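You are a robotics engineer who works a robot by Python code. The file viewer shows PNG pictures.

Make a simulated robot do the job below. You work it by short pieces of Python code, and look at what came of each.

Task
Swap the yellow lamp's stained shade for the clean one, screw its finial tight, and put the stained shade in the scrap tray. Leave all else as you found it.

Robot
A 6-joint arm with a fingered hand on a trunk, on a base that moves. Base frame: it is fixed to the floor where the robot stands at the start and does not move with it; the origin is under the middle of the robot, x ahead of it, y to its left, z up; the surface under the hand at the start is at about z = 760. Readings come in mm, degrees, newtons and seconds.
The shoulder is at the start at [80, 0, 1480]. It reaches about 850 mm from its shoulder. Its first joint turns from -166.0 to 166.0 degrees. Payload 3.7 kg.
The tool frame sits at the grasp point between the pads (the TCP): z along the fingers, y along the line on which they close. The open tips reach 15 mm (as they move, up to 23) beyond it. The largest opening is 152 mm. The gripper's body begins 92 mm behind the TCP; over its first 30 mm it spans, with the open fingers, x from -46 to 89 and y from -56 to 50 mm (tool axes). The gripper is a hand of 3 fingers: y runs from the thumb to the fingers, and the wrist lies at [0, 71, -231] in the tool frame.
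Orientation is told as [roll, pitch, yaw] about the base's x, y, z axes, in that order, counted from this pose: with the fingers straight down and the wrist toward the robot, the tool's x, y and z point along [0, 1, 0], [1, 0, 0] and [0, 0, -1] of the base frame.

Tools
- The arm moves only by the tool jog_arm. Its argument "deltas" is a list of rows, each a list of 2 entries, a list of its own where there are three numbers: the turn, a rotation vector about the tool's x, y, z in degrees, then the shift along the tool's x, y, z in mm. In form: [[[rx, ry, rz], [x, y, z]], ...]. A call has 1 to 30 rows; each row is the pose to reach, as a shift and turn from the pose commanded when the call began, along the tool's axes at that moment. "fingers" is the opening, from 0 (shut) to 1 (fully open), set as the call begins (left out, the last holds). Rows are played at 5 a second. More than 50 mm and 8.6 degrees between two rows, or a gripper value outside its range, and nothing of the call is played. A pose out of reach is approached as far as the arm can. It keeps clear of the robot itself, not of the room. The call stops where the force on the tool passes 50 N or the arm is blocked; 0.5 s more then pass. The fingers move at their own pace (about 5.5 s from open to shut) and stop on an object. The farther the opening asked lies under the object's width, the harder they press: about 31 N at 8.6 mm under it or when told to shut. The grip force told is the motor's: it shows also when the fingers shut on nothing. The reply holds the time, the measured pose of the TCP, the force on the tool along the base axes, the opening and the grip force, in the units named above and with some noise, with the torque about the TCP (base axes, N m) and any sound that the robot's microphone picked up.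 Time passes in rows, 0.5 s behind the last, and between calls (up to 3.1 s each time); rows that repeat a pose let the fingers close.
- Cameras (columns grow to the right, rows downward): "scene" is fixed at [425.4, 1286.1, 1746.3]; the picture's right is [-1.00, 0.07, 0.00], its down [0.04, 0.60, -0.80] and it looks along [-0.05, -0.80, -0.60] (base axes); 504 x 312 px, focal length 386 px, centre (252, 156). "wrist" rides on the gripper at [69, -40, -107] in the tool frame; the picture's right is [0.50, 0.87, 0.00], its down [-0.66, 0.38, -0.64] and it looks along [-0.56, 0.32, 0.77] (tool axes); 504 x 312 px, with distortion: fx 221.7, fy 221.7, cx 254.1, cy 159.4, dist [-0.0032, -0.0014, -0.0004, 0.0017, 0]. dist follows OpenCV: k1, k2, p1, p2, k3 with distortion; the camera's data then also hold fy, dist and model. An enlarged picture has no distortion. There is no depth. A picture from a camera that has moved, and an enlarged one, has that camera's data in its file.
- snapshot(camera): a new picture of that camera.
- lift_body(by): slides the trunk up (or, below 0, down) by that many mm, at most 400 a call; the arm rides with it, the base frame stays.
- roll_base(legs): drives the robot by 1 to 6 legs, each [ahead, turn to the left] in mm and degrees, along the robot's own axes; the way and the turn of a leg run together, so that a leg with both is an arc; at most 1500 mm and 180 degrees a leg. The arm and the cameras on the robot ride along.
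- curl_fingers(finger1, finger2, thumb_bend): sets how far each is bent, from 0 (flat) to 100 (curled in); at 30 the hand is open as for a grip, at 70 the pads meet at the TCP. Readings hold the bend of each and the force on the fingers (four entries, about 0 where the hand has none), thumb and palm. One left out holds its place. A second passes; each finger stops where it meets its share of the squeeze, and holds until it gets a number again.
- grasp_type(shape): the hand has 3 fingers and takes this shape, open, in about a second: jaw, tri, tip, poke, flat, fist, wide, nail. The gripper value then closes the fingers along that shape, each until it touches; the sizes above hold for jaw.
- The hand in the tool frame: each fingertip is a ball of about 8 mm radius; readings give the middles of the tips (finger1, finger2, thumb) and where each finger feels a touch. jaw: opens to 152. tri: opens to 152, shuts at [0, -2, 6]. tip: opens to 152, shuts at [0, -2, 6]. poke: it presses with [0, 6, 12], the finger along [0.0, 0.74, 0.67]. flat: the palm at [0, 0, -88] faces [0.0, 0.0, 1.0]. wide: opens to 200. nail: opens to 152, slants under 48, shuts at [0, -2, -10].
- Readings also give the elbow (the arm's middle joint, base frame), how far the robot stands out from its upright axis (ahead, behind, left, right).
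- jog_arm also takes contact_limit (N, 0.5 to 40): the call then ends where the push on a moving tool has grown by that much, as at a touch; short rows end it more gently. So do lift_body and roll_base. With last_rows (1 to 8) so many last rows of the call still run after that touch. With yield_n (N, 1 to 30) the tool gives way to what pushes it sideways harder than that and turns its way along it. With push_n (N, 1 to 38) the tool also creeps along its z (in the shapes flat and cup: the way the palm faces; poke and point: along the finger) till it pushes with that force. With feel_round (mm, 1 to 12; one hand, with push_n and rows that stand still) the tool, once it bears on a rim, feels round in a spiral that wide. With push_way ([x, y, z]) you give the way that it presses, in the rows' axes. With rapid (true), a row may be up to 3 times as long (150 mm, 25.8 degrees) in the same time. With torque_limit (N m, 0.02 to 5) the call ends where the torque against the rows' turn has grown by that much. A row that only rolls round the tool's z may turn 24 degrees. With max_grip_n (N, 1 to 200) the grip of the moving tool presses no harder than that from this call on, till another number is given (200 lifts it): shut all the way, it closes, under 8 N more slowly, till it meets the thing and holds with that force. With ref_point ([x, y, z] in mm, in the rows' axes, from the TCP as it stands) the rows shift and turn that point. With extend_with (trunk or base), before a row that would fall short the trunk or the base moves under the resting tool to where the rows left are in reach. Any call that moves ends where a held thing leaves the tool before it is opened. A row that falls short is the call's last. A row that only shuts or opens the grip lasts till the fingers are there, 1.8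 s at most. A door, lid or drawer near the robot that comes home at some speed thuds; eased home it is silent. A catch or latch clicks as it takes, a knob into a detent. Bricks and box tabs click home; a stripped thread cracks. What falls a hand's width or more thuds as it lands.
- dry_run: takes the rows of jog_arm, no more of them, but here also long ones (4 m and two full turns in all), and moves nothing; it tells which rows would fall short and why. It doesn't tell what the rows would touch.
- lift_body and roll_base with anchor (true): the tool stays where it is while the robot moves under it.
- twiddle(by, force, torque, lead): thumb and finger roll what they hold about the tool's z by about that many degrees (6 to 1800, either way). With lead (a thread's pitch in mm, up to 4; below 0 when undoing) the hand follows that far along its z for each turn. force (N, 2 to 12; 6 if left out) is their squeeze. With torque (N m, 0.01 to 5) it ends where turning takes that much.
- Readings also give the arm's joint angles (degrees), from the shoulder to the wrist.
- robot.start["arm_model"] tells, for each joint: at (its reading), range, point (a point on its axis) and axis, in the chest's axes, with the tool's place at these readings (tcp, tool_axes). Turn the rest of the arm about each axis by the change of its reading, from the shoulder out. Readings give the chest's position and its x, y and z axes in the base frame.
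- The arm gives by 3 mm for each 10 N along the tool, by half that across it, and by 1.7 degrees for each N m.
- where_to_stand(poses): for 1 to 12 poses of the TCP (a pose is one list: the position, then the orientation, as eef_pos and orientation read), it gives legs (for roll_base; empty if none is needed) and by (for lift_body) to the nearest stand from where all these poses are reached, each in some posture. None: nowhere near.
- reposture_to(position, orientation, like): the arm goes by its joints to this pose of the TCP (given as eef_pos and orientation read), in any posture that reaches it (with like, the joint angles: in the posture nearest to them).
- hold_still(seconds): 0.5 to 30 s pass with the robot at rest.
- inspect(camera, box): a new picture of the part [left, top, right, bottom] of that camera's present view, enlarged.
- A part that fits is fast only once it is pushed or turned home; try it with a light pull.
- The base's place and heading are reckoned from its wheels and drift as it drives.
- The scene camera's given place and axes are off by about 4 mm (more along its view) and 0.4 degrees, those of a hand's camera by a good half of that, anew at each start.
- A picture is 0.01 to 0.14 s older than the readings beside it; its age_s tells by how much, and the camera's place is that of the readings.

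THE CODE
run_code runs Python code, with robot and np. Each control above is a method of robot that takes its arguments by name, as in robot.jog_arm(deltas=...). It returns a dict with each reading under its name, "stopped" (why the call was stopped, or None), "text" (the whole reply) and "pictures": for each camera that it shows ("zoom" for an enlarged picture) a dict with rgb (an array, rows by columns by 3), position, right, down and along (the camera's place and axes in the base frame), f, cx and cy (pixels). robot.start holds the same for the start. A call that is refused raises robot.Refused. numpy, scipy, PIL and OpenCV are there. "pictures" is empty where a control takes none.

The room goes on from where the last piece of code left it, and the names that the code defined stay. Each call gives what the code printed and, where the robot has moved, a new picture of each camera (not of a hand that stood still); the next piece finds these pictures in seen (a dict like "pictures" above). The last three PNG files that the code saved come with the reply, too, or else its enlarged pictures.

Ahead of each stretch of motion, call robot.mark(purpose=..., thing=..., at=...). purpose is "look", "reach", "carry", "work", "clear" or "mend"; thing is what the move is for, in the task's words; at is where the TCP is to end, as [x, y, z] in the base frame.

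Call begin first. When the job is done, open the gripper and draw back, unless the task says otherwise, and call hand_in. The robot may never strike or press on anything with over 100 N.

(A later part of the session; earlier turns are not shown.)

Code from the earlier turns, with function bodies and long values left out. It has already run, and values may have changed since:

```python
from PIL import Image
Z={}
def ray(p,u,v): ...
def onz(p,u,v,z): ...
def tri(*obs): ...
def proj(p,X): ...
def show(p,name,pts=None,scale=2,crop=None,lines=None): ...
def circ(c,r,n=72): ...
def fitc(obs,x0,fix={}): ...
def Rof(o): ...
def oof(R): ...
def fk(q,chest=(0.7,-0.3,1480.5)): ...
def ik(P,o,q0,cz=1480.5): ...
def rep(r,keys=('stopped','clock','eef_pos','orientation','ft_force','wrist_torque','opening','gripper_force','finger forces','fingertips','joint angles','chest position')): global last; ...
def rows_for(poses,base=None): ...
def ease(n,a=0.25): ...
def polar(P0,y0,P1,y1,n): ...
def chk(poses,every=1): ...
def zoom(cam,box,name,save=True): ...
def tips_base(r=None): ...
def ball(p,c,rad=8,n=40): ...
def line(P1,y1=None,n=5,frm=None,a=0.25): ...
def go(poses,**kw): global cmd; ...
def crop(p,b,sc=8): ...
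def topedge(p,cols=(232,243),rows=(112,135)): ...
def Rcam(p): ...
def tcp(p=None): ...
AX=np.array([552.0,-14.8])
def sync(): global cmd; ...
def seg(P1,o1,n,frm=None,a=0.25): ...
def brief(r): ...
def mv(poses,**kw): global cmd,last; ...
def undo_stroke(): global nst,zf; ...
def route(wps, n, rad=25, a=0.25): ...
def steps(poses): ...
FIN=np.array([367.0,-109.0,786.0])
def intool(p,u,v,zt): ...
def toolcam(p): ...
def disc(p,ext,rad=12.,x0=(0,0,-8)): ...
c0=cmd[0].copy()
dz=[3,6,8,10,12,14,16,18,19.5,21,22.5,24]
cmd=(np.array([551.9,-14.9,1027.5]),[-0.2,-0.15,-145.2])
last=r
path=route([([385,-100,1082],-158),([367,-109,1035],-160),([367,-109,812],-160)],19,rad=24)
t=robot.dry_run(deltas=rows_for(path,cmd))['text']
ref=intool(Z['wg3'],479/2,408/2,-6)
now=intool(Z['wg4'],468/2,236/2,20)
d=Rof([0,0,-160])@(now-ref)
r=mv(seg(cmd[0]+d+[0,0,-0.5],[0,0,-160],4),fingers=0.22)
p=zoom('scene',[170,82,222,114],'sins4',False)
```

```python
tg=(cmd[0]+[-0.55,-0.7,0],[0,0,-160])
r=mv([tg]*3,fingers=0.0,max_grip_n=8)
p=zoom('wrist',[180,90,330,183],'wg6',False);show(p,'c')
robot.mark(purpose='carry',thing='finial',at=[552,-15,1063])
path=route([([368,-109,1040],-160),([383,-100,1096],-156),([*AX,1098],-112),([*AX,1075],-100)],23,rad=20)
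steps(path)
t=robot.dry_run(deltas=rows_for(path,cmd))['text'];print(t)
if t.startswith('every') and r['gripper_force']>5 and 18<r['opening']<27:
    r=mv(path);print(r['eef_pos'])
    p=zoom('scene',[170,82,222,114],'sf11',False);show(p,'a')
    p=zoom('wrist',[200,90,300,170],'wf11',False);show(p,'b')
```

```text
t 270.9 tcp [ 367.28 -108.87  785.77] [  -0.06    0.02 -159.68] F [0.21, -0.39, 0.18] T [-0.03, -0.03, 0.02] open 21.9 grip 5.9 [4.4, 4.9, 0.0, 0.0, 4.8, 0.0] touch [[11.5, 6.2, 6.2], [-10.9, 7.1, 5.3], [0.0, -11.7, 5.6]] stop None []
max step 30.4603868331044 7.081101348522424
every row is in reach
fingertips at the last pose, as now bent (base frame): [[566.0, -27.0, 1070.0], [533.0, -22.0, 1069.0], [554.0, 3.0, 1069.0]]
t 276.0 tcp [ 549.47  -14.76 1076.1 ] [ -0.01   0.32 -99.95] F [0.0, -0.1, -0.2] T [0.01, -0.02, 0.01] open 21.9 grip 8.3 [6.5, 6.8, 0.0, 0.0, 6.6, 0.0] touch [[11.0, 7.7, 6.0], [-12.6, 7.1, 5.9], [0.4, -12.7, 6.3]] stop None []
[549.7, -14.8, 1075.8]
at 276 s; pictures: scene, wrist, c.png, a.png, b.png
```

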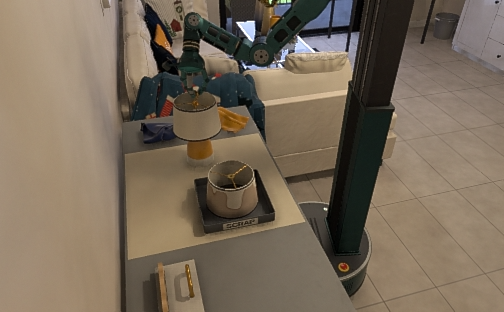

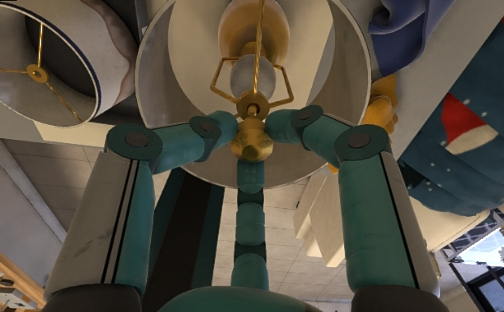

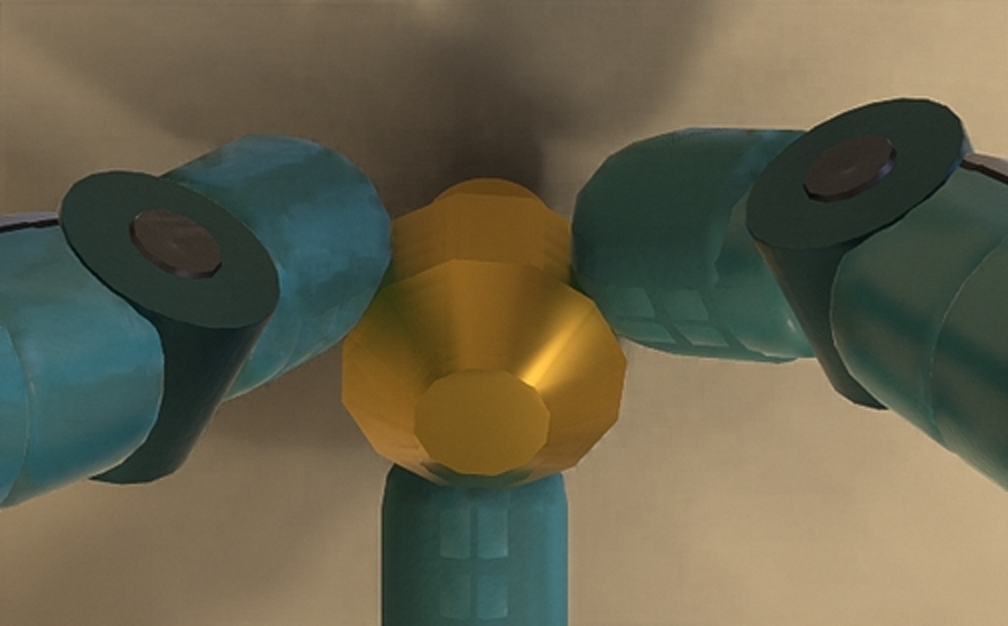

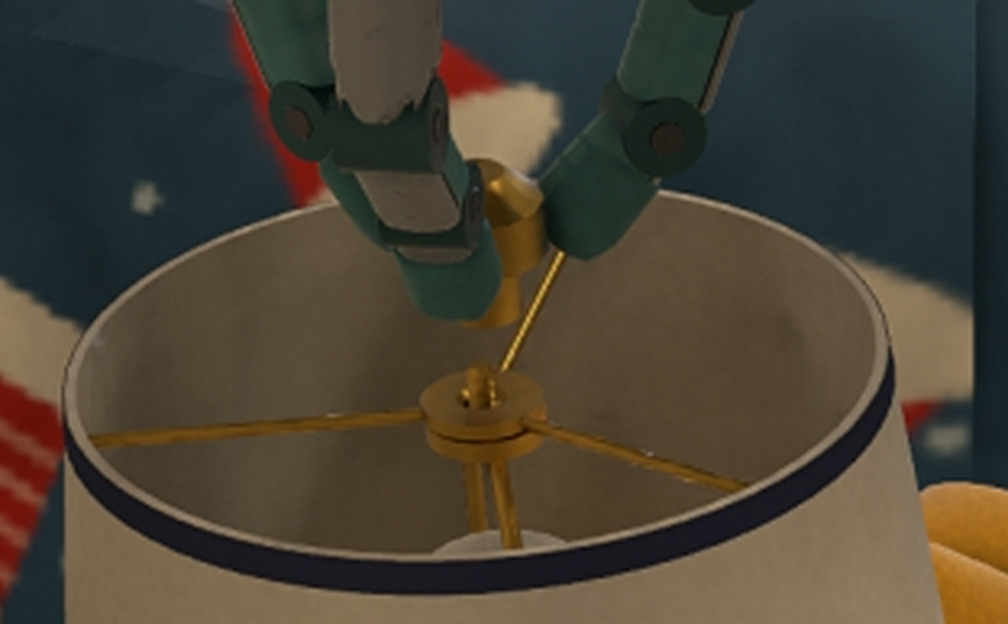

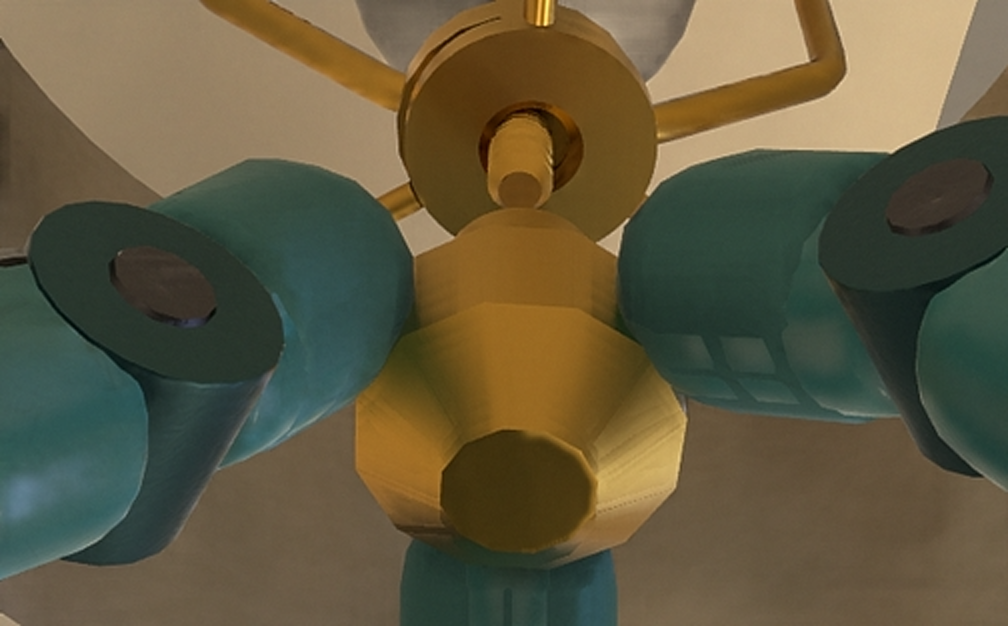

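```python
c0=cmd[0].copy()
r=mv(seg(c0+[2.4,1.0,-6],[0,-0.2,-96],3));print(r['eef_pos'])
p=zoom('scene',[170,82,222,114],'sf12',False);show(p,'a')
p=zoom('wrist',[200,90,300,170],'wf12',False);show(p,'b')
```

```text
t 277.1 tcp [ 553.24  -13.22 1070.08] [  0.03  -0.15 -95.72] F [-0.8, -0.3, -0.4] T [0.01, 0.03, 0.0] open 21.9 grip 8.1 [6.3, 7.0, 0.0, 0.0, 6.7, 0.0] touch [[11.0, 6.9, 6.4], [-11.7, 8.1, 5.8], [0.3, -11.9, 6.0]] stop None []
[553.6, -14.3, 1069.5]
at 277 s; pictures: scene, wrist, a.png, b.png
```

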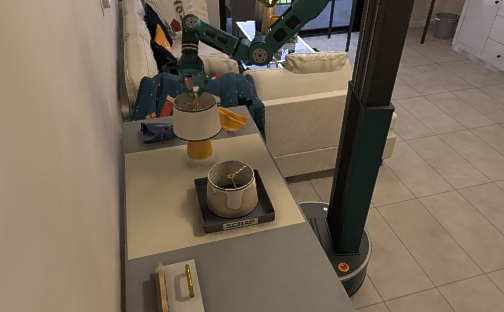

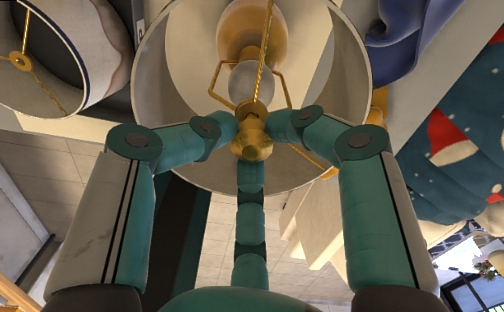

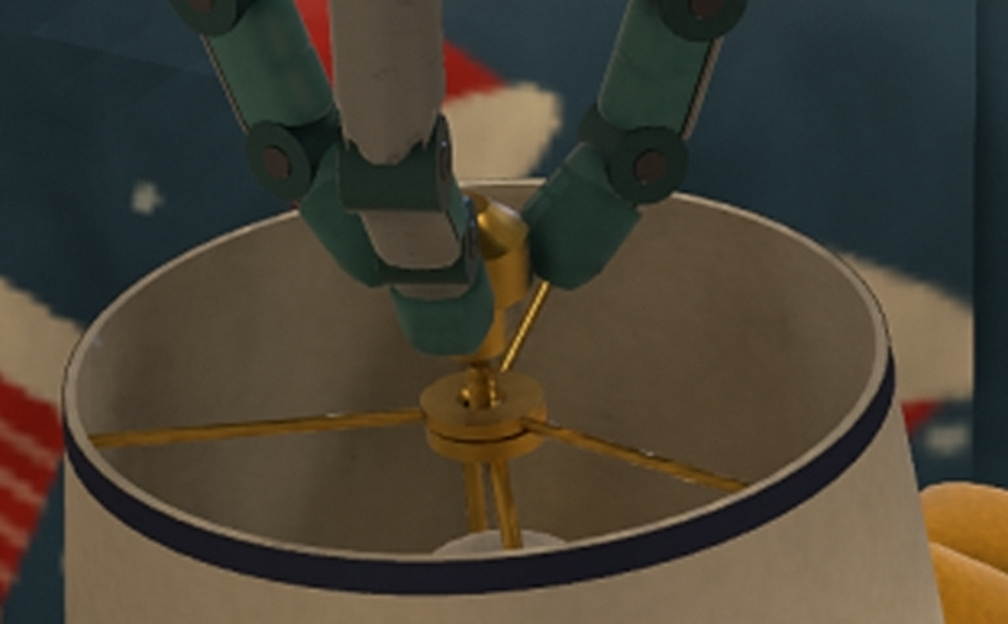

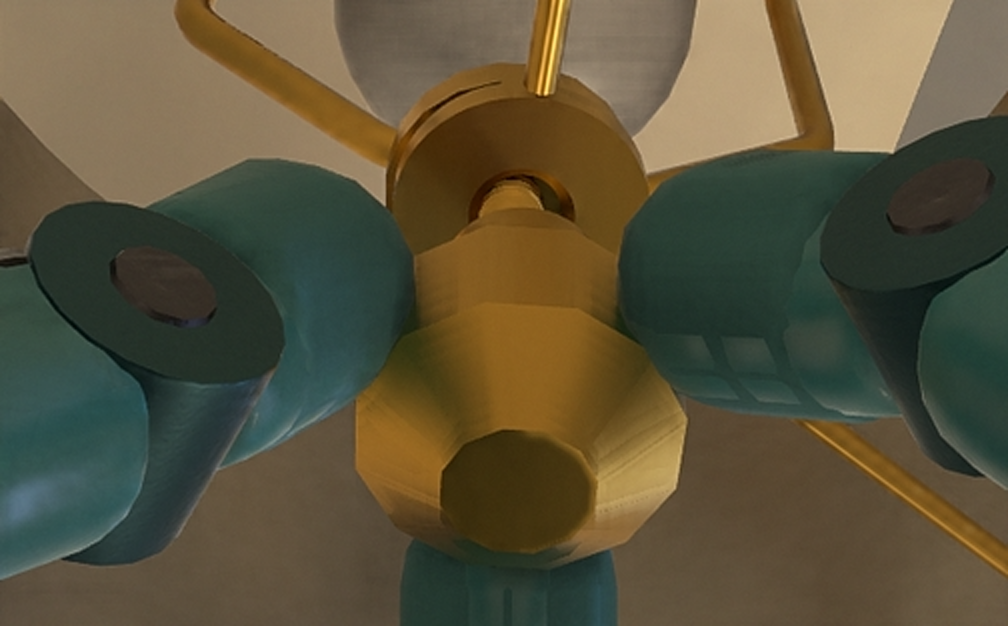

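```python
c0=cmd[0].copy()
r=mv(seg(c0+[-1.7,0.5,-1.5],[0,-0.15,-96],2));print(r['eef_pos'])
p=zoom('scene',[170,82,222,114],'sf13',False)
Image.fromarray(np.hstack([crop(Z[n],[195,130,285,240],5) for n in ('sf2','sf13')])).save('a.png')
p=zoom('wrist',[200,90,300,170],'wf13',False);show(p,'b')
```

```text
t 278.0 tcp [ 552.59  -13.89 1070.35] [ -0.01  -0.17 -95.84] F [-0.3, 0.0, 0.0] T [-0.01, 0.02, 0.01] open 21.9 grip 7.8 [6.4, 7.0, 0.0, 0.0, 6.7, 0.1] touch [[11.2, 6.9, 6.3], [-12.8, 6.9, 5.9], [-0.8, -12.3, 6.9]] stop None []
[552.7, -13.9, 1067.4]
at 278 s; pictures: scene, wrist, a.png, b.png
```

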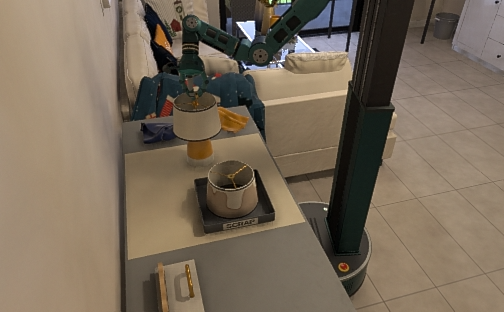

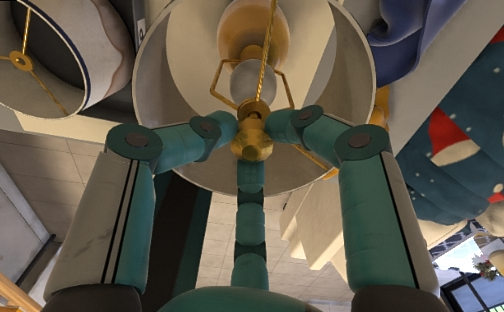

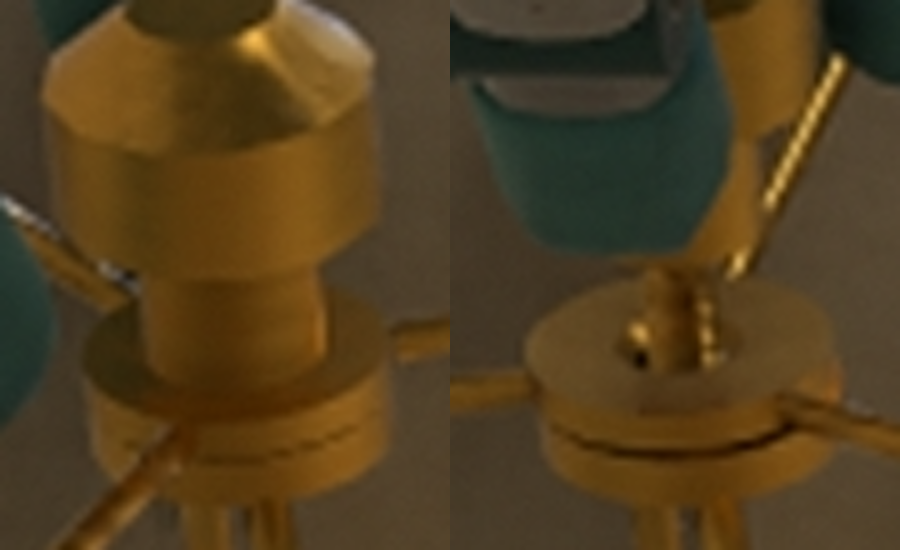

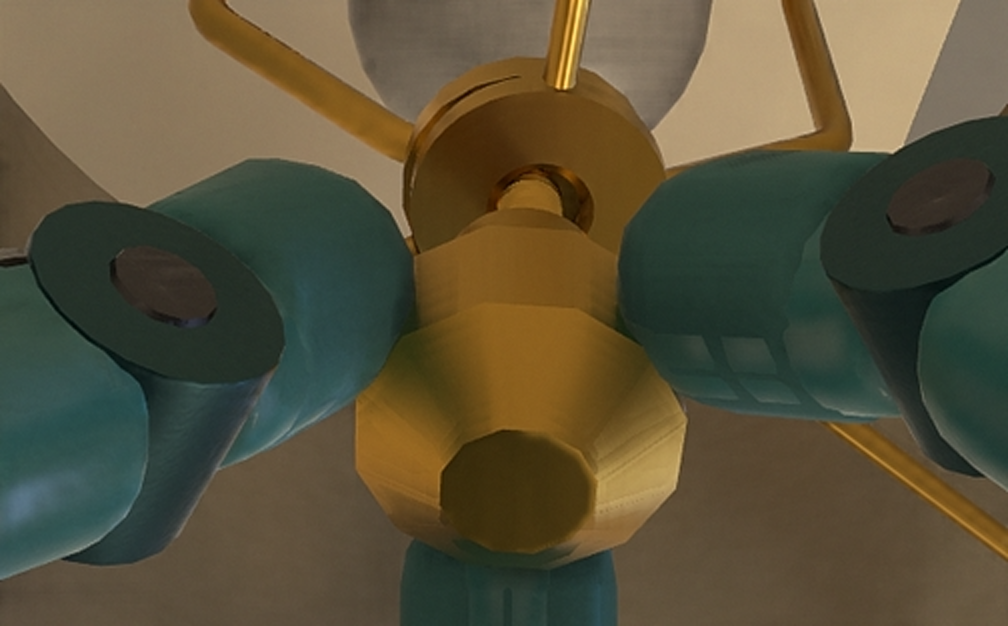

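```python
c0=cmd[0].copy();o0=list(cmd[1]);print(c0,o0)
r=mv([(c0+[0,-0.1,-d],o0) for d in np.arange(1,10.1,1.0)],contact_limit=2.5);print(r['eef_pos'])
p=zoom('scene',[170,82,222,114],'sf14',False)
Image.fromarray(np.hstack([crop(Z[n],[195,110,285,240],5) for n in ('sf8','sf14')])).save('a.png')
p=zoom('wrist',[200,90,300,170],'wf14',False);show(p,'b')
```

```text
[ 552.7  -13.3 1067.5] [np.float64(0.0), np.float64(-0.15), np.float64(-96.0)]
t 280.0 tcp [ 551.98  -13.68 1061.98] [ -0.02  -0.21 -95.83] F [1.8, -2.3, -1.2] T [-0.04, -0.01, -0.02] open 22.6 grip 7.2 [7.1, 6.6, 0.0, 0.0, 6.7, 0.1] touch [[12.1, 7.0, 6.0], [-12.0, 6.8, 6.2], [0.1, -11.1, 6.8]] stop stopped in row 7: the force on the tool changed by as much as was asked; the commanded pose now lies on the row's line, as far along as the tool got []
[552.9, -13.2, 1060.0]
at 280 s; pictures: scene, wrist, a.png, b.png
```

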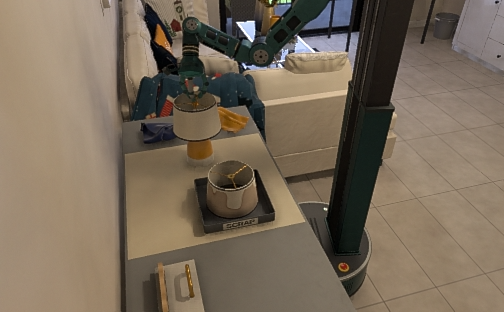

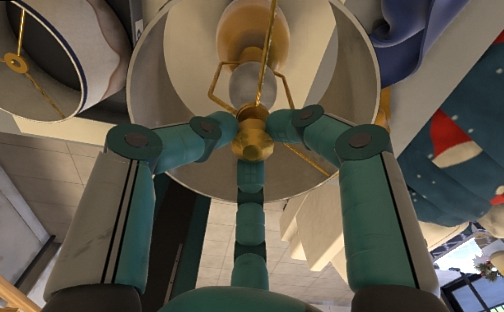

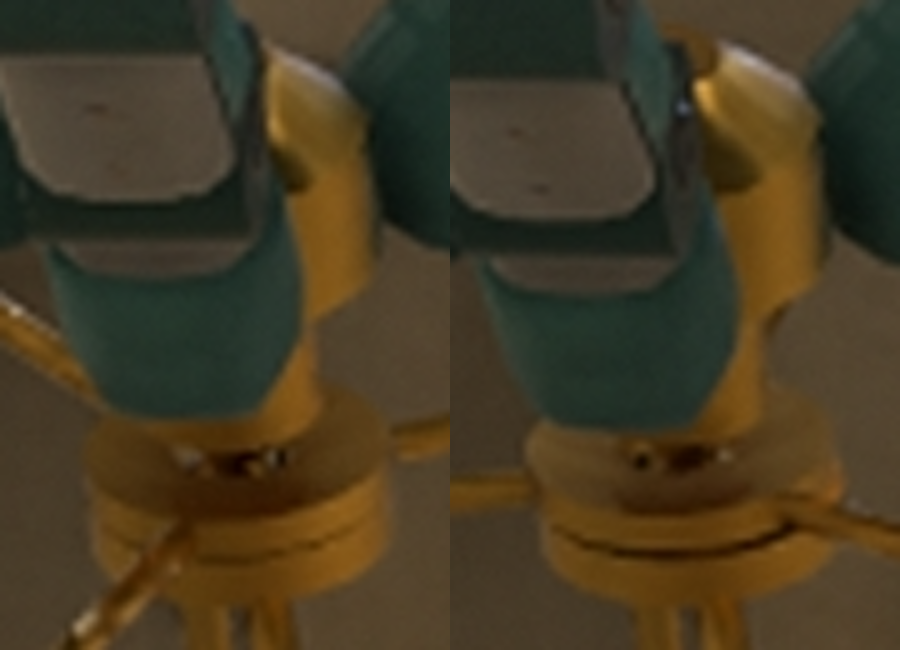

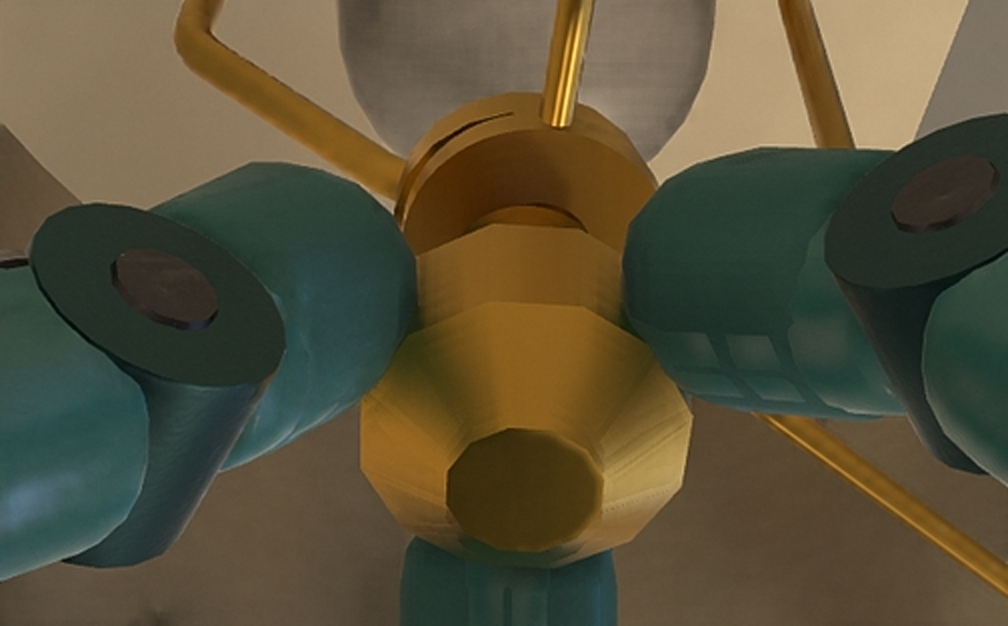

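```python
cmd=(np.array([552.4,-13.5,1061.5]),[0,-0.15,-96])
robot.mark(purpose='work',thing='finial',at=[552,-15,1058])
pp=seg([552.4,-14.3,1060.7],[0,0,-163],8)
r=mv(pp+[pp[-1]]*1,torque_limit=0.14)
p=zoom('scene',[170,82,222,114],'sf15',False);show(p,'a')
p=zoom('wrist',[200,90,300,170],'wf15',False);show(p,'b')
```

```text
t 282.3 tcp [ 553.4   -15.18 1060.43] [   0.01    0.39 -162.74] F [1.9, -1.2, 1.3] T [0.0, 0.01, 0.01] open 22.1 grip 8.1 [7.0, 6.7, 0.1, 0.0, 6.9, 0.0] touch [[11.1, 7.9, 6.2], [-11.6, 8.0, 5.2], [-0.2, -12.3, 6.5]] stop None []
at 282 s; pictures: scene, wrist, a.png, b.png
```

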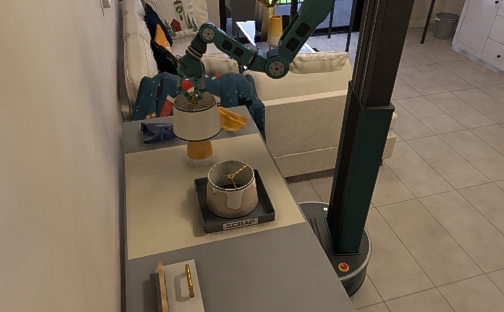

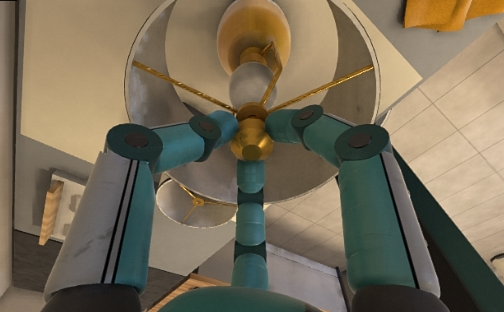

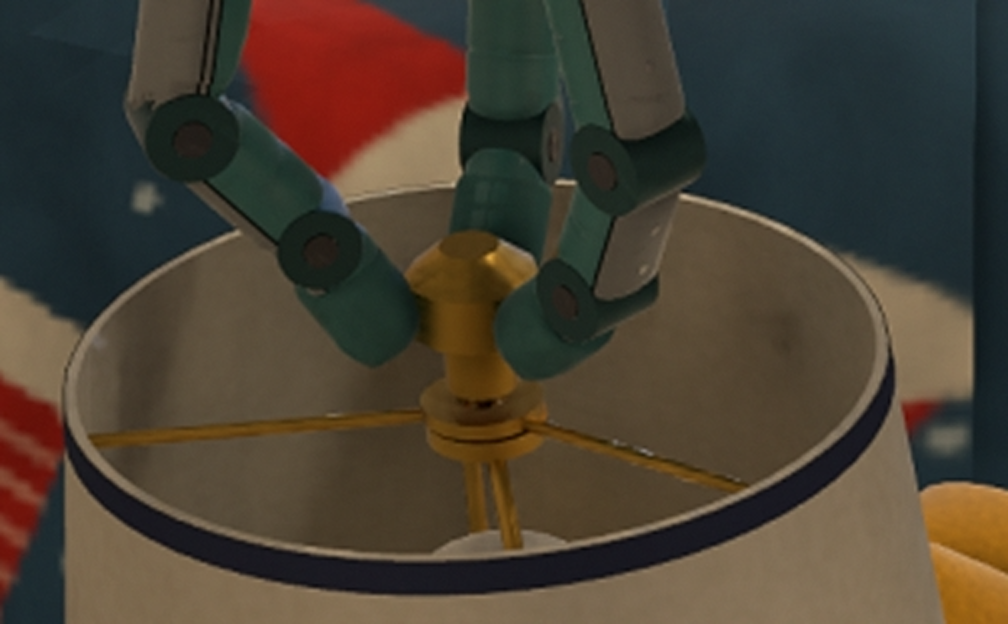

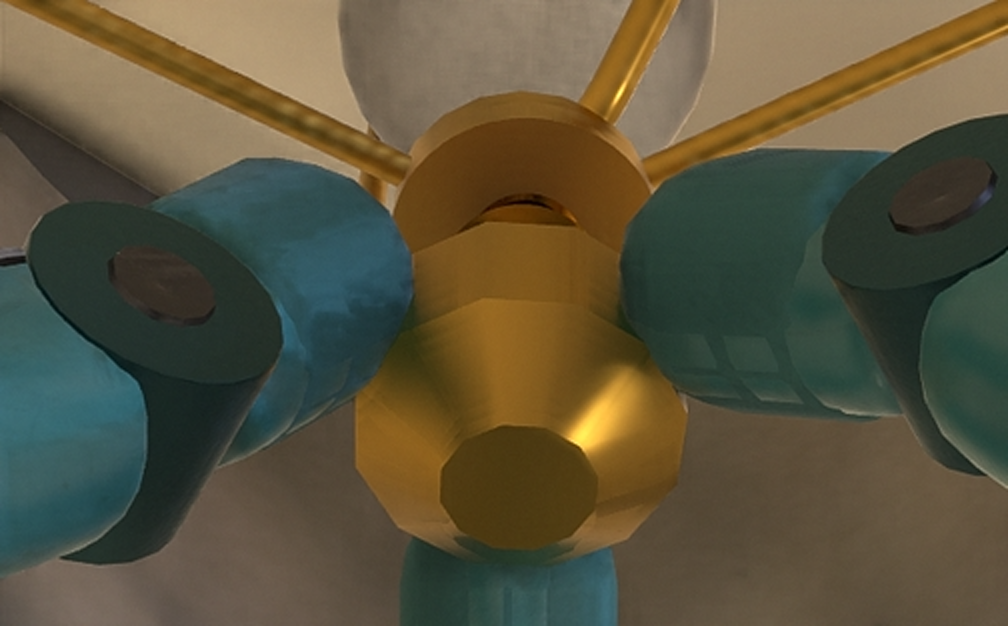

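```python
def fin_gap(name='tmp'):
    p=zoom('scene',[170,82,222,114],name,False)
    return gap_of(p)
def gap_of(p):
    g=topedge(p,cols=(230,240),rows=(106,132));lo_,hi_=np.median(g[:5]),np.median(g[-6:])
    th=lo_+28;i=int(np.argmax(g>th));e=106+i-1+(th-g[i-1])/(g[i]-g[i-1])
    return round((123.7-e)*0.446,2)
print(gap_of(Z['sf3']),gap_of(Z['sf15']))
zt=1061.6;nt=1
def tight_stroke(n=7,lim=0.14,grip=8):
    global zt,nt,cmd
    zt-=0.19;nt+=1
    r=mv([cmd]+seg([552.6,-14.4,zt],[0,-0.1,-93],5),fingers=0.22)
    if r['stopped']: return 'stop'
    pp=[cmd]+seg([552.9,-14.7,zt-0.6],[0,-0.2,-163],n)
    r=mv(pp,fingers=0.0,max_grip_n=grip,torque_limit=lim)
    print('   stroke',nt,'gap',fin_gap())
    if r['stopped']: return 'stop'
    if np.linalg.norm(r['ft_force'])>7: return 'high'
for i in range(5):
    res=tight_stroke()
    if res: break
print(res)
show(Z['tmp'],'a')
```

```text
-0.0 4.03
t 284.7 tcp [ 552.95  -13.96 1062.98] [ -0.04  -0.16 -92.85] F [-0.5, 0.7, -0.2] T [-0.01, 0.0, 0.0] open 33.1 grip 0.1 [0.0, 0.0, 0.0, 0.1, 0.1, 0.1] touch None stop None []
t 287.3 tcp [ 552.96  -14.73 1061.76] [  -0.23    0.05 -163.15] F [1.5, -2.9, -0.2] T [-0.01, -0.01, 0.02] open 23.2 grip 8.0 [7.5, 6.4, 0.0, 0.1, 6.7, 0.1] touch [[10.9, 6.8, 5.7], [-12.2, 6.5, 4.9], [0.4, -12.7, 5.7]] stop None []
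   stroke 2 gap 3.78
t 289.8 tcp [ 551.62  -14.14 1061.  ] [ -0.12   0.1  -92.55] F [-0.7, -0.7, -0.8] T [0.03, -0.01, 0.0] open 33.1 grip 0.1 [0.0, 0.0, 0.1, 0.0, 0.1, 0.0] touch None stop None []
t 292.4 tcp [ 553.49  -14.89 1060.58] [   0.26    0.02 -163.17] F [0.4, -3.5, 0.6] T [-0.01, -0.02, 0.04] open 21.9 grip 8.4 [9.0, 7.1, 0.0, 0.1, 6.7, 0.0] touch [[10.6, 7.0, 6.4], [-12.1, 7.1, 5.7], [-0.4, -11.5, 6.5]] stop None []
   stroke 3 gap 3.59
t 295.0 tcp [ 552.84  -11.92 1062.94] [  0.06  -0.01 -92.74] F [0.6, 0.0, 0.2] T [0.06, -0.02, 0.02] open 32.8 grip 0.1 [0.0, 0.1, 0.0, 0.0, 0.0, 0.1] touch None stop None []
t 297.6 tcp [ 555.17  -14.87 1061.9 ] [   0.14    0.21 -163.07] F [3.2, -0.6, 0.8] T [-0.03, 0.01, 0.01] open 20.5 grip 8.2 [8.2, 7.0, 0.1, 0.1, 6.9, 0.0] touch [[12.4, 8.2, 6.3], [-12.5, 8.1, 6.1], [0.5, -11.4, 6.6]] stop None []
   stroke 4 gap 3.44
t 300.1 tcp [ 552.88  -12.64 1060.23] [  0.14   0.02 -92.6 ] F [0.0, -0.2, -0.3] T [0.01, -0.01, 0.01] open 33.0 grip 0.1 [0.0, 0.0, 0.1, 0.0, 0.1, 0.1] touch None stop None []
t 303.0 tcp [ 553.19  -14.48 1061.4 ] [   0.18    0.14 -162.77] F [2.1, -1.5, 0.4] T [-0.05, 0.0, 0.0] open 20.1 grip 7.7 [8.9, 7.3, 0.0, 0.0, 6.3, 0.0] touch [[10.9, 8.5, 6.7], [-12.2, 8.1, 5.7], [0.1, -10.2, 5.9]] stop None []
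   stroke 5 gap 3.23
t 305.5 tcp [ 552.75  -14.82 1062.41] [ -0.12  -0.21 -92.46] F [-0.4, -1.4, 0.5] T [-0.02, 0.0, -0.03] open 32.8 grip 0.0 [0.0, 0.0, 0.1, 0.1, 0.0, 0.1] touch None stop None []
t 308.2 tcp [ 552.97  -14.74 1059.66] [  -0.17   -0.05 -162.99] F [0.2, -0.3, 1.1] T [-0.03, 0.0, 0.05] open 21.8 grip 5.6 [5.3, 5.5, 0.1, 0.0, 4.6, 0.0] touch [[11.9, 6.7, 5.6], [-11.4, 7.4, 6.8], [-0.3, -11.6, 5.3]] stop None []
   stroke 6 gap 3.01
None
at 308 s; pictures: scene, wrist, a.png
```

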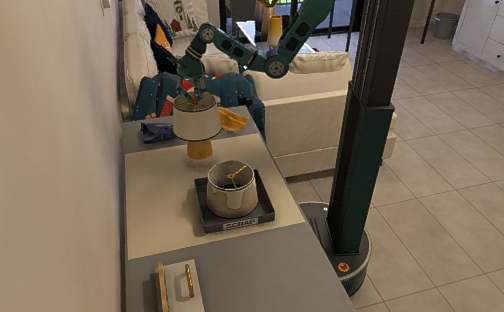

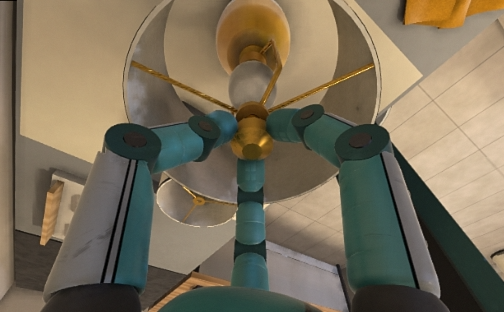

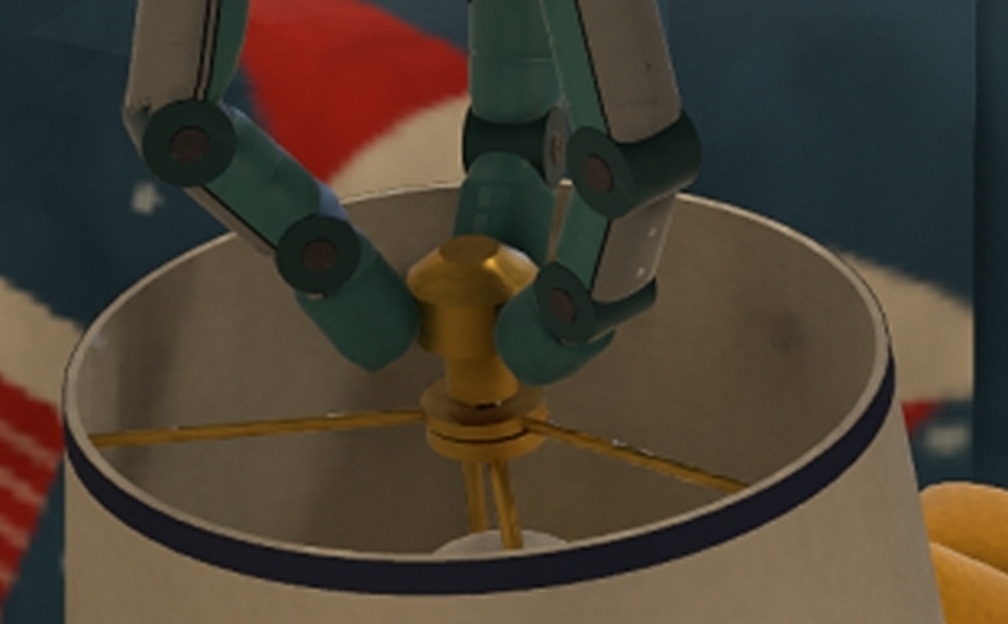

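```python
def tight_stroke(n=7,lim=0.14,grip=8):
    global zt,nt,cmd,gap
    zt-=0.195;nt+=1
    r=mv([cmd]+seg([552.5,-14.5,zt],[0,-0.1,-93],5),fingers=0.22)
    if r['stopped']: return 'stop'
    pp=[cmd]+seg([553.1,-15.1,zt-0.6],[0,-0.2,-163],n)
    r=mv(pp,fingers=0.0,max_grip_n=grip,torque_limit=lim)
    gap=fin_gap();print('   stroke',nt,'gap',gap)
    if r['stopped']: return 'stop'
    if np.linalg.norm(r['ft_force'])>7: return 'high'
for i in range(14):
    res=tight_stroke()
    if res or gap<0.5: break
print(res)
show(Z['tmp'],'a')
```

```text
t 310.6 tcp [ 553.13  -13.9  1059.84] [  0.22   0.01 -92.9 ] F [0.4, 0.4, 0.3] T [-0.04, 0.0, -0.02] open 34.2 grip 0.1 [0.1, 0.0, 0.0, 0.1, 0.0, 0.0] touch None stop None []
t 313.5 tcp [ 553.81  -14.96 1060.5 ] [  -0.17    0.18 -163.14] F [1.4, -1.6, -0.1] T [-0.02, -0.03, -0.01] open 21.3 grip 6.1 [6.9, 5.8, 0.0, 0.1, 5.6, 0.1] touch [[11.0, 7.3, 5.5], [-12.1, 6.9, 5.6], [-0.1, -11.8, 6.2]] stop None []
   stroke 7 gap 2.83
t 315.9 tcp [ 551.65  -13.97 1061.72] [  0.06   0.18 -92.56] F [-0.3, 0.4, 0.5] T [-0.01, 0.0, 0.01] open 32.8 grip 0.0 [0.0, 0.0, 0.1, 0.1, 0.1, 0.0] touch None stop None []
t 318.6 tcp [ 554.25  -15.46 1058.82] [  -0.1    -0.26 -162.92] F [2.5, -1.1, -0.6] T [-0.02, -0.04, 0.04] open 21.5 grip 7.6 [7.9, 6.7, 0.0, 0.0, 7.0, 0.0] touch [[12.7, 7.2, 5.9], [-11.6, 7.4, 5.6], [-0.1, -12.1, 6.0]] stop None []
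   stroke 8 gap 2.67
t 321.0 tcp [ 553.22  -12.55 1061.04] [  0.3   -0.13 -92.83] F [0.5, -0.7, 0.3] T [0.0, 0.0, 0.0] open 33.0 grip 0.0 [0.0, 0.1, 0.0, 0.0, 0.1, 0.1] touch None stop None []
t 323.7 tcp [ 552.65  -14.22 1059.75] [  -0.11    0.13 -163.03] F [1.0, -0.2, 0.3] T [-0.01, -0.03, 0.0] open 21.3 grip 5.4 [5.8, 6.2, 0.0, 0.1, 5.6, 0.1] touch [[12.1, 7.2, 5.6], [-10.9, 7.2, 6.3], [0.4, -11.8, 6.2]] stop None []
   stroke 9 gap 2.41
t 326.2 tcp [ 552.45  -15.64 1062.14] [  0.18   0.07 -92.62] F [0.6, -0.3, 0.0] T [0.01, -0.02, 0.0] open 33.5 grip 0.1 [0.0, 0.1, 0.0, 0.0, 0.1, 0.0] touch None stop None []
t 328.9 tcp [ 553.27  -14.53 1060.26] [   0.01   -0.23 -163.03] F [0.2, -2.7, 0.6] T [0.01, 0.0, 0.05] open 21.0 grip 5.3 [8.1, 8.0, 0.0, 0.1, 6.3, 0.0] touch [[10.2, 6.9, 5.6], [-12.1, 6.5, 5.9], [-0.1, -12.4, 5.8]] stop None []
   stroke 10 gap 2.23
t 331.4 tcp [ 552.32  -13.41 1059.35] [  0.02   0.06 -92.64] F [0.1, -0.7, -0.1] T [0.03, 0.0, -0.01] open 34.7 grip 0.0 [0.0, 0.1, 0.1, 0.0, 0.0, 0.0] touch None stop None []
t 334.3 tcp [ 552.45  -13.1  1059.34] [  -0.1     0.43 -163.09] F [1.5, 0.1, -0.1] T [-0.03, -0.03, 0.01] open 22.4 grip 6.9 [5.3, 5.2, 0.1, 0.0, 5.4, 0.0] touch [[11.6, 7.7, 6.1], [-11.2, 7.4, 5.8], [0.1, -11.8, 5.9]] stop None []
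   stroke 11 gap 2.02
t 336.8 tcp [ 551.89  -13.45 1060.63] [  0.42   0.12 -92.62] F [0.6, 0.0, 0.1] T [0.0, 0.01, -0.01] open 33.4 grip 0.0 [0.0, 0.0, 0.0, 0.0, 0.1, 0.0] touch None stop None []
t 339.4 tcp [ 553.77  -14.16 1060.47] [  -0.12    0.27 -163.  ] F [2.9, 0.0, 0.4] T [-0.03, -0.03, -0.01] open 22.3 grip 7.9 [7.2, 6.8, 0.0, 0.0, 6.7, 0.1] touch [[11.4, 6.9, 5.4], [-11.3, 7.7, 5.7], [-0.8, -10.7, 5.8]] stop None []
   stroke 12 gap 1.89
t 341.8 tcp [ 550.24  -12.7  1059.97] [  0.3   -0.04 -92.65] F [-0.9, 0.6, 0.1] T [0.0, -0.02, 0.0] open 33.9 grip 0.0 [0.0, 0.1, 0.1, 0.0, 0.0, 0.0] touch None stop None []
t 344.7 tcp [ 552.7   -12.41 1059.45] [  -0.15    0.07 -162.8 ] F [1.7, 1.3, 0.0] T [-0.02, 0.02, 0.02] open 22.9 grip 7.7 [5.4, 5.2, 0.0, 0.0, 5.6, 0.1] touch [[13.0, 6.8, 6.1], [-10.1, 7.2, 6.8], [1.5, -10.7, 6.5]] stop None []
   stroke 13 gap 1.64
t 347.2 tcp [ 550.7   -14.27 1059.69] [  0.13   0.1  -92.54] F [-0.2, -0.3, 0.2] T [-0.01, 0.01, 0.0] open 33.5 grip 0.1 [0.0, 0.0, 0.0, 0.1, 0.0, 0.0] touch None stop None []
t 350.4 tcp [ 553.34  -14.74 1059.58] [  -0.04   -0.02 -162.63] F [0.2, -1.8, 0.4] T [0.0, 0.04, 0.03] open 22.9 grip 8.6 [8.1, 6.4, 0.0, 0.0, 6.1, 0.0] touch [[11.6, 6.8, 5.9], [-11.1, 7.0, 5.9], [0.8, -11.6, 4.9]] stop None []
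   stroke 14 gap 1.45
t 353.5 tcp [ 550.5   -14.8  1058.43] [ -0.1    0.01 -92.79] F [-1.1, 0.2, -0.8] T [-0.02, -0.04, 0.0] open 35.1 grip 0.0 [0.0, 0.1, 0.0, 0.0, 0.0, 0.0] touch None stop None []
t 356.4 tcp [ 552.63  -13.88 1057.11] [   0.11   -0.19 -162.84] F [0.4, 2.6, -0.4] T [0.04, 0.0, 0.02] open 23.2 grip 7.8 [5.8, 6.3, 0.1, 0.0, 6.7, 0.0] touch [[11.8, 8.7, 6.0], [-10.2, 5.3, 6.3], [0.3, -11.5, 5.9]] stop None []
   stroke 15 gap 1.24
t 358.8 tcp [ 551.44  -14.61 1057.68] [  0.02  -0.13 -92.61] F [0.3, -0.7, 0.1] T [-0.02, 0.01, -0.02] open 33.7 grip 0.0 [0.1, 0.0, 0.0, 0.1, 0.0, 0.1] touch None stop None []
t 361.4 tcp [ 552.59  -14.83 1058.63] [  -0.05    0.06 -162.95] F [2.3, -0.2, 1.9] T [-0.01, -0.01, 0.01] open 23.0 grip 8.1 [7.4, 6.7, 0.0, 0.0, 7.1, 0.0] touch [[12.3, 7.4, 5.8], [-11.4, 5.2, 5.3], [-0.2, -12.6, 6.1]] stop None []
   stroke 16 gap 1.0
t 363.9 tcp [ 550.96  -12.51 1058.46] [ -0.08   0.07 -92.46] F [0.4, -0.4, 0.0] T [-0.01, 0.04, 0.0] open 33.0 grip 0.0 [0.1, 0.0, 0.0, 0.0, 0.0, 0.1] touch None stop None []
t 366.8 tcp [ 552.39  -13.71 1058.07] [  -0.29   -0.15 -163.06] F [1.9, 1.8, -0.8] T [0.03, -0.02, 0.02] open 19.5 grip 7.1 [6.4, 7.2, 0.1, 0.0, 6.0, 0.1] touch [[11.9, 6.8, 5.9], [-11.8, 5.9, 7.1], [0.2, -12.1, 6.1]] stop None []
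   stroke 17 gap 0.81
t 369.2 tcp [ 550.4   -14.47 1058.9 ] [  0.33  -0.12 -92.48] F [0.6, -0.8, -0.2] T [-0.01, -0.01, -0.04] open 35.4 grip 0.0 [0.0, 0.1, 0.0, 0.0, 0.0, 0.1] touch None stop None []
t 372.1 tcp [ 551.65  -14.15 1056.8 ] [   0.01    0.   -162.87] F [-0.2, 0.7, 1.1] T [0.02, -0.01, 0.05] open 23.8 grip 5.6 [5.1, 5.0, 0.1, 0.1, 3.6, 0.1] touch [[11.7, 6.4, 5.6], [-11.0, 5.8, 6.2], [0.4, -11.9, 4.7]] stop None []
   stroke 18 gap 0.62
t 374.6 tcp [ 552.01  -14.78 1059.29] [  0.17   0.03 -92.64] F [-0.1, 0.8, -0.3] T [0.03, 0.04, 0.0] open 33.1 grip 0.0 [0.1, 0.0, 0.0, 0.0, 0.0, 0.0] touch None stop None []
t 377.2 tcp [ 552.74  -15.5  1057.75] [  -0.23    0.07 -162.67] F [0.0, 2.8, -1.0] T [0.02, 0.02, 0.03] open 21.9 grip 8.0 [7.3, 8.6, 0.0, 0.0, 6.4, 0.1] touch [[11.9, 6.8, 5.4], [-11.3, 6.6, 5.6], [0.3, -12.4, 5.8]] stop None []
   stroke 19 gap 0.5
t 379.9 tcp [ 551.31  -14.38 1057.79] [  0.15  -0.08 -92.72] F [-0.3, -0.1, 0.7] T [0.02, 0.01, -0.02] open 32.1 grip 0.1 [0.1, 0.0, 0.1, 0.0, 0.0, 0.0] touch None stop None []
t 382.5 tcp [ 551.68  -15.46 1057.04] [  -0.2     0.02 -162.79] F [0.4, 1.8, -0.5] T [-0.01, 0.01, -0.01] open 21.3 grip 8.0 [7.8, 8.6, 0.1, 0.0, 6.9, 0.0] touch [[12.2, 7.4, 6.3], [-11.1, 6.7, 6.0], [1.4, -12.8, 5.8]] stop None []
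   stroke 20 gap 0.22
None
at 382 s; pictures: scene, wrist, a.png
```

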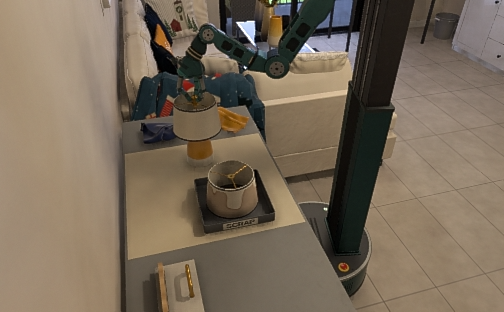

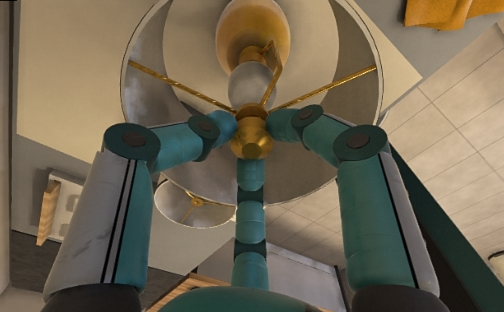

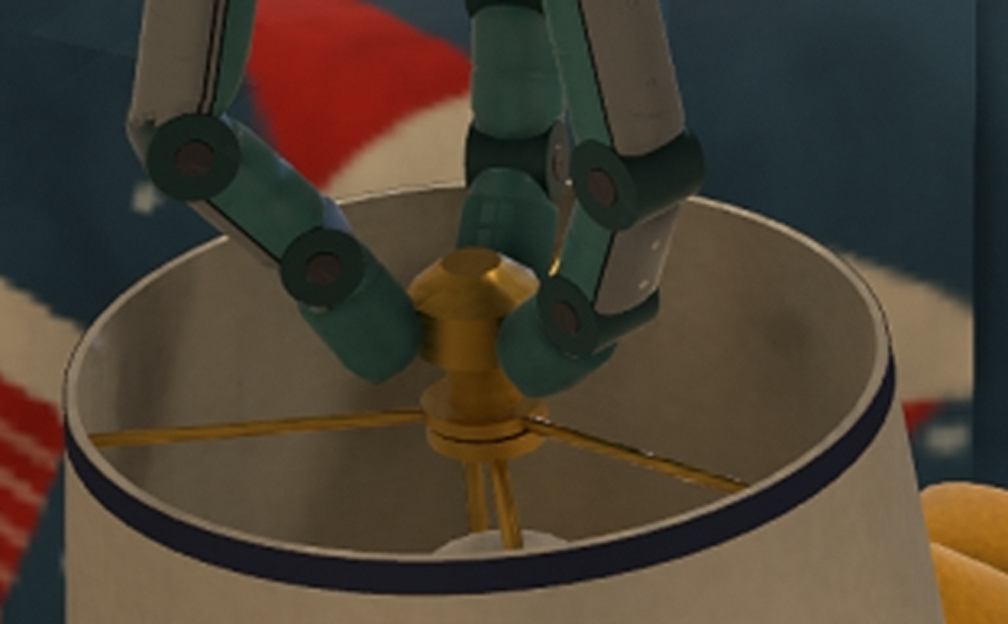

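```python
res=tight_stroke(n=18,lim=0.12,grip=10);print(res);print(last['text'])
show(Z['tmp'],'a')
p=zoom('wrist',[180,60,330,183],'wt1',False);show(p,'b')
```

```text
t 385.0 tcp [ 550.72  -15.62 1058.13] [  0.18  -0.04 -92.64] F [-0.8, 0.1, 0.1] T [-0.02, -0.01, -0.01] open 33.8 grip 0.0 [0.1, 0.0, 0.1, 0.0, 0.1, 0.1] touch None stop None []
t 390.1 tcp [ 554.17  -13.85 1057.86] [  -0.19   -0.17 -163.02] F [3.1, 1.5, 0.5] T [0.01, -0.07, 0.03] open 21.5 grip 9.9 [8.7, 7.0, 0.0, 0.1, 11.4, 0.1] touch [[11.9, 7.1, 6.0], [-9.8, 6.4, 4.9], [1.0, -11.6, 5.3]] stop None []
   stroke 21 gap 0.06
None
clock: 390.1
eef_pos: [554.6, -14.0, 1058.5]
orientation: [-0.2, -0.1, -163.0]
ft_force: [3.1, 1.5, 0.5]
wrist_torque: [0.01, -0.07, 0.03]
opening: 21.5
gripper_force: 9.9
shape: tip
bend: [64.0, 65.0, 65.0]
finger forces: [8.7, 7.0, 0.0, 0.1, 11.4, 0.1]
fingertips: [[17.2, 9.5, 5.9], [-16.0, 9.0, 6.8], [-0.2, -16.8, 6.8]]
touch: [[11.9, 7.1, 6.0], [-9.8, 6.4, 4.9], [1.0, -11.6, 5.3]]
joint angles: [5.0, 23.2, 0.0, 98.7, 14.1, -84.4, 161.4]
elbow: [248.5, -14.6, 1181.2]
joints allow a turn about the tool's z of: [10.0, -70.0]
trunk travel left (down, up): [-840.0, 0.0]
robot x, y, heading: [0.3, 1.8, 0.3]
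stands out: [637.0, 268.0, 304.0, 304.0]
chest position: [1.0, 0.5, 1480.6]
chest axes: [[1.0, 0.0001, -0.0006], [-0.0001, 1.0, -0.0003], [0.0006, 0.0003, 1.0]]
at 390 s; pictures: scene, wrist, a.png, b.png
```

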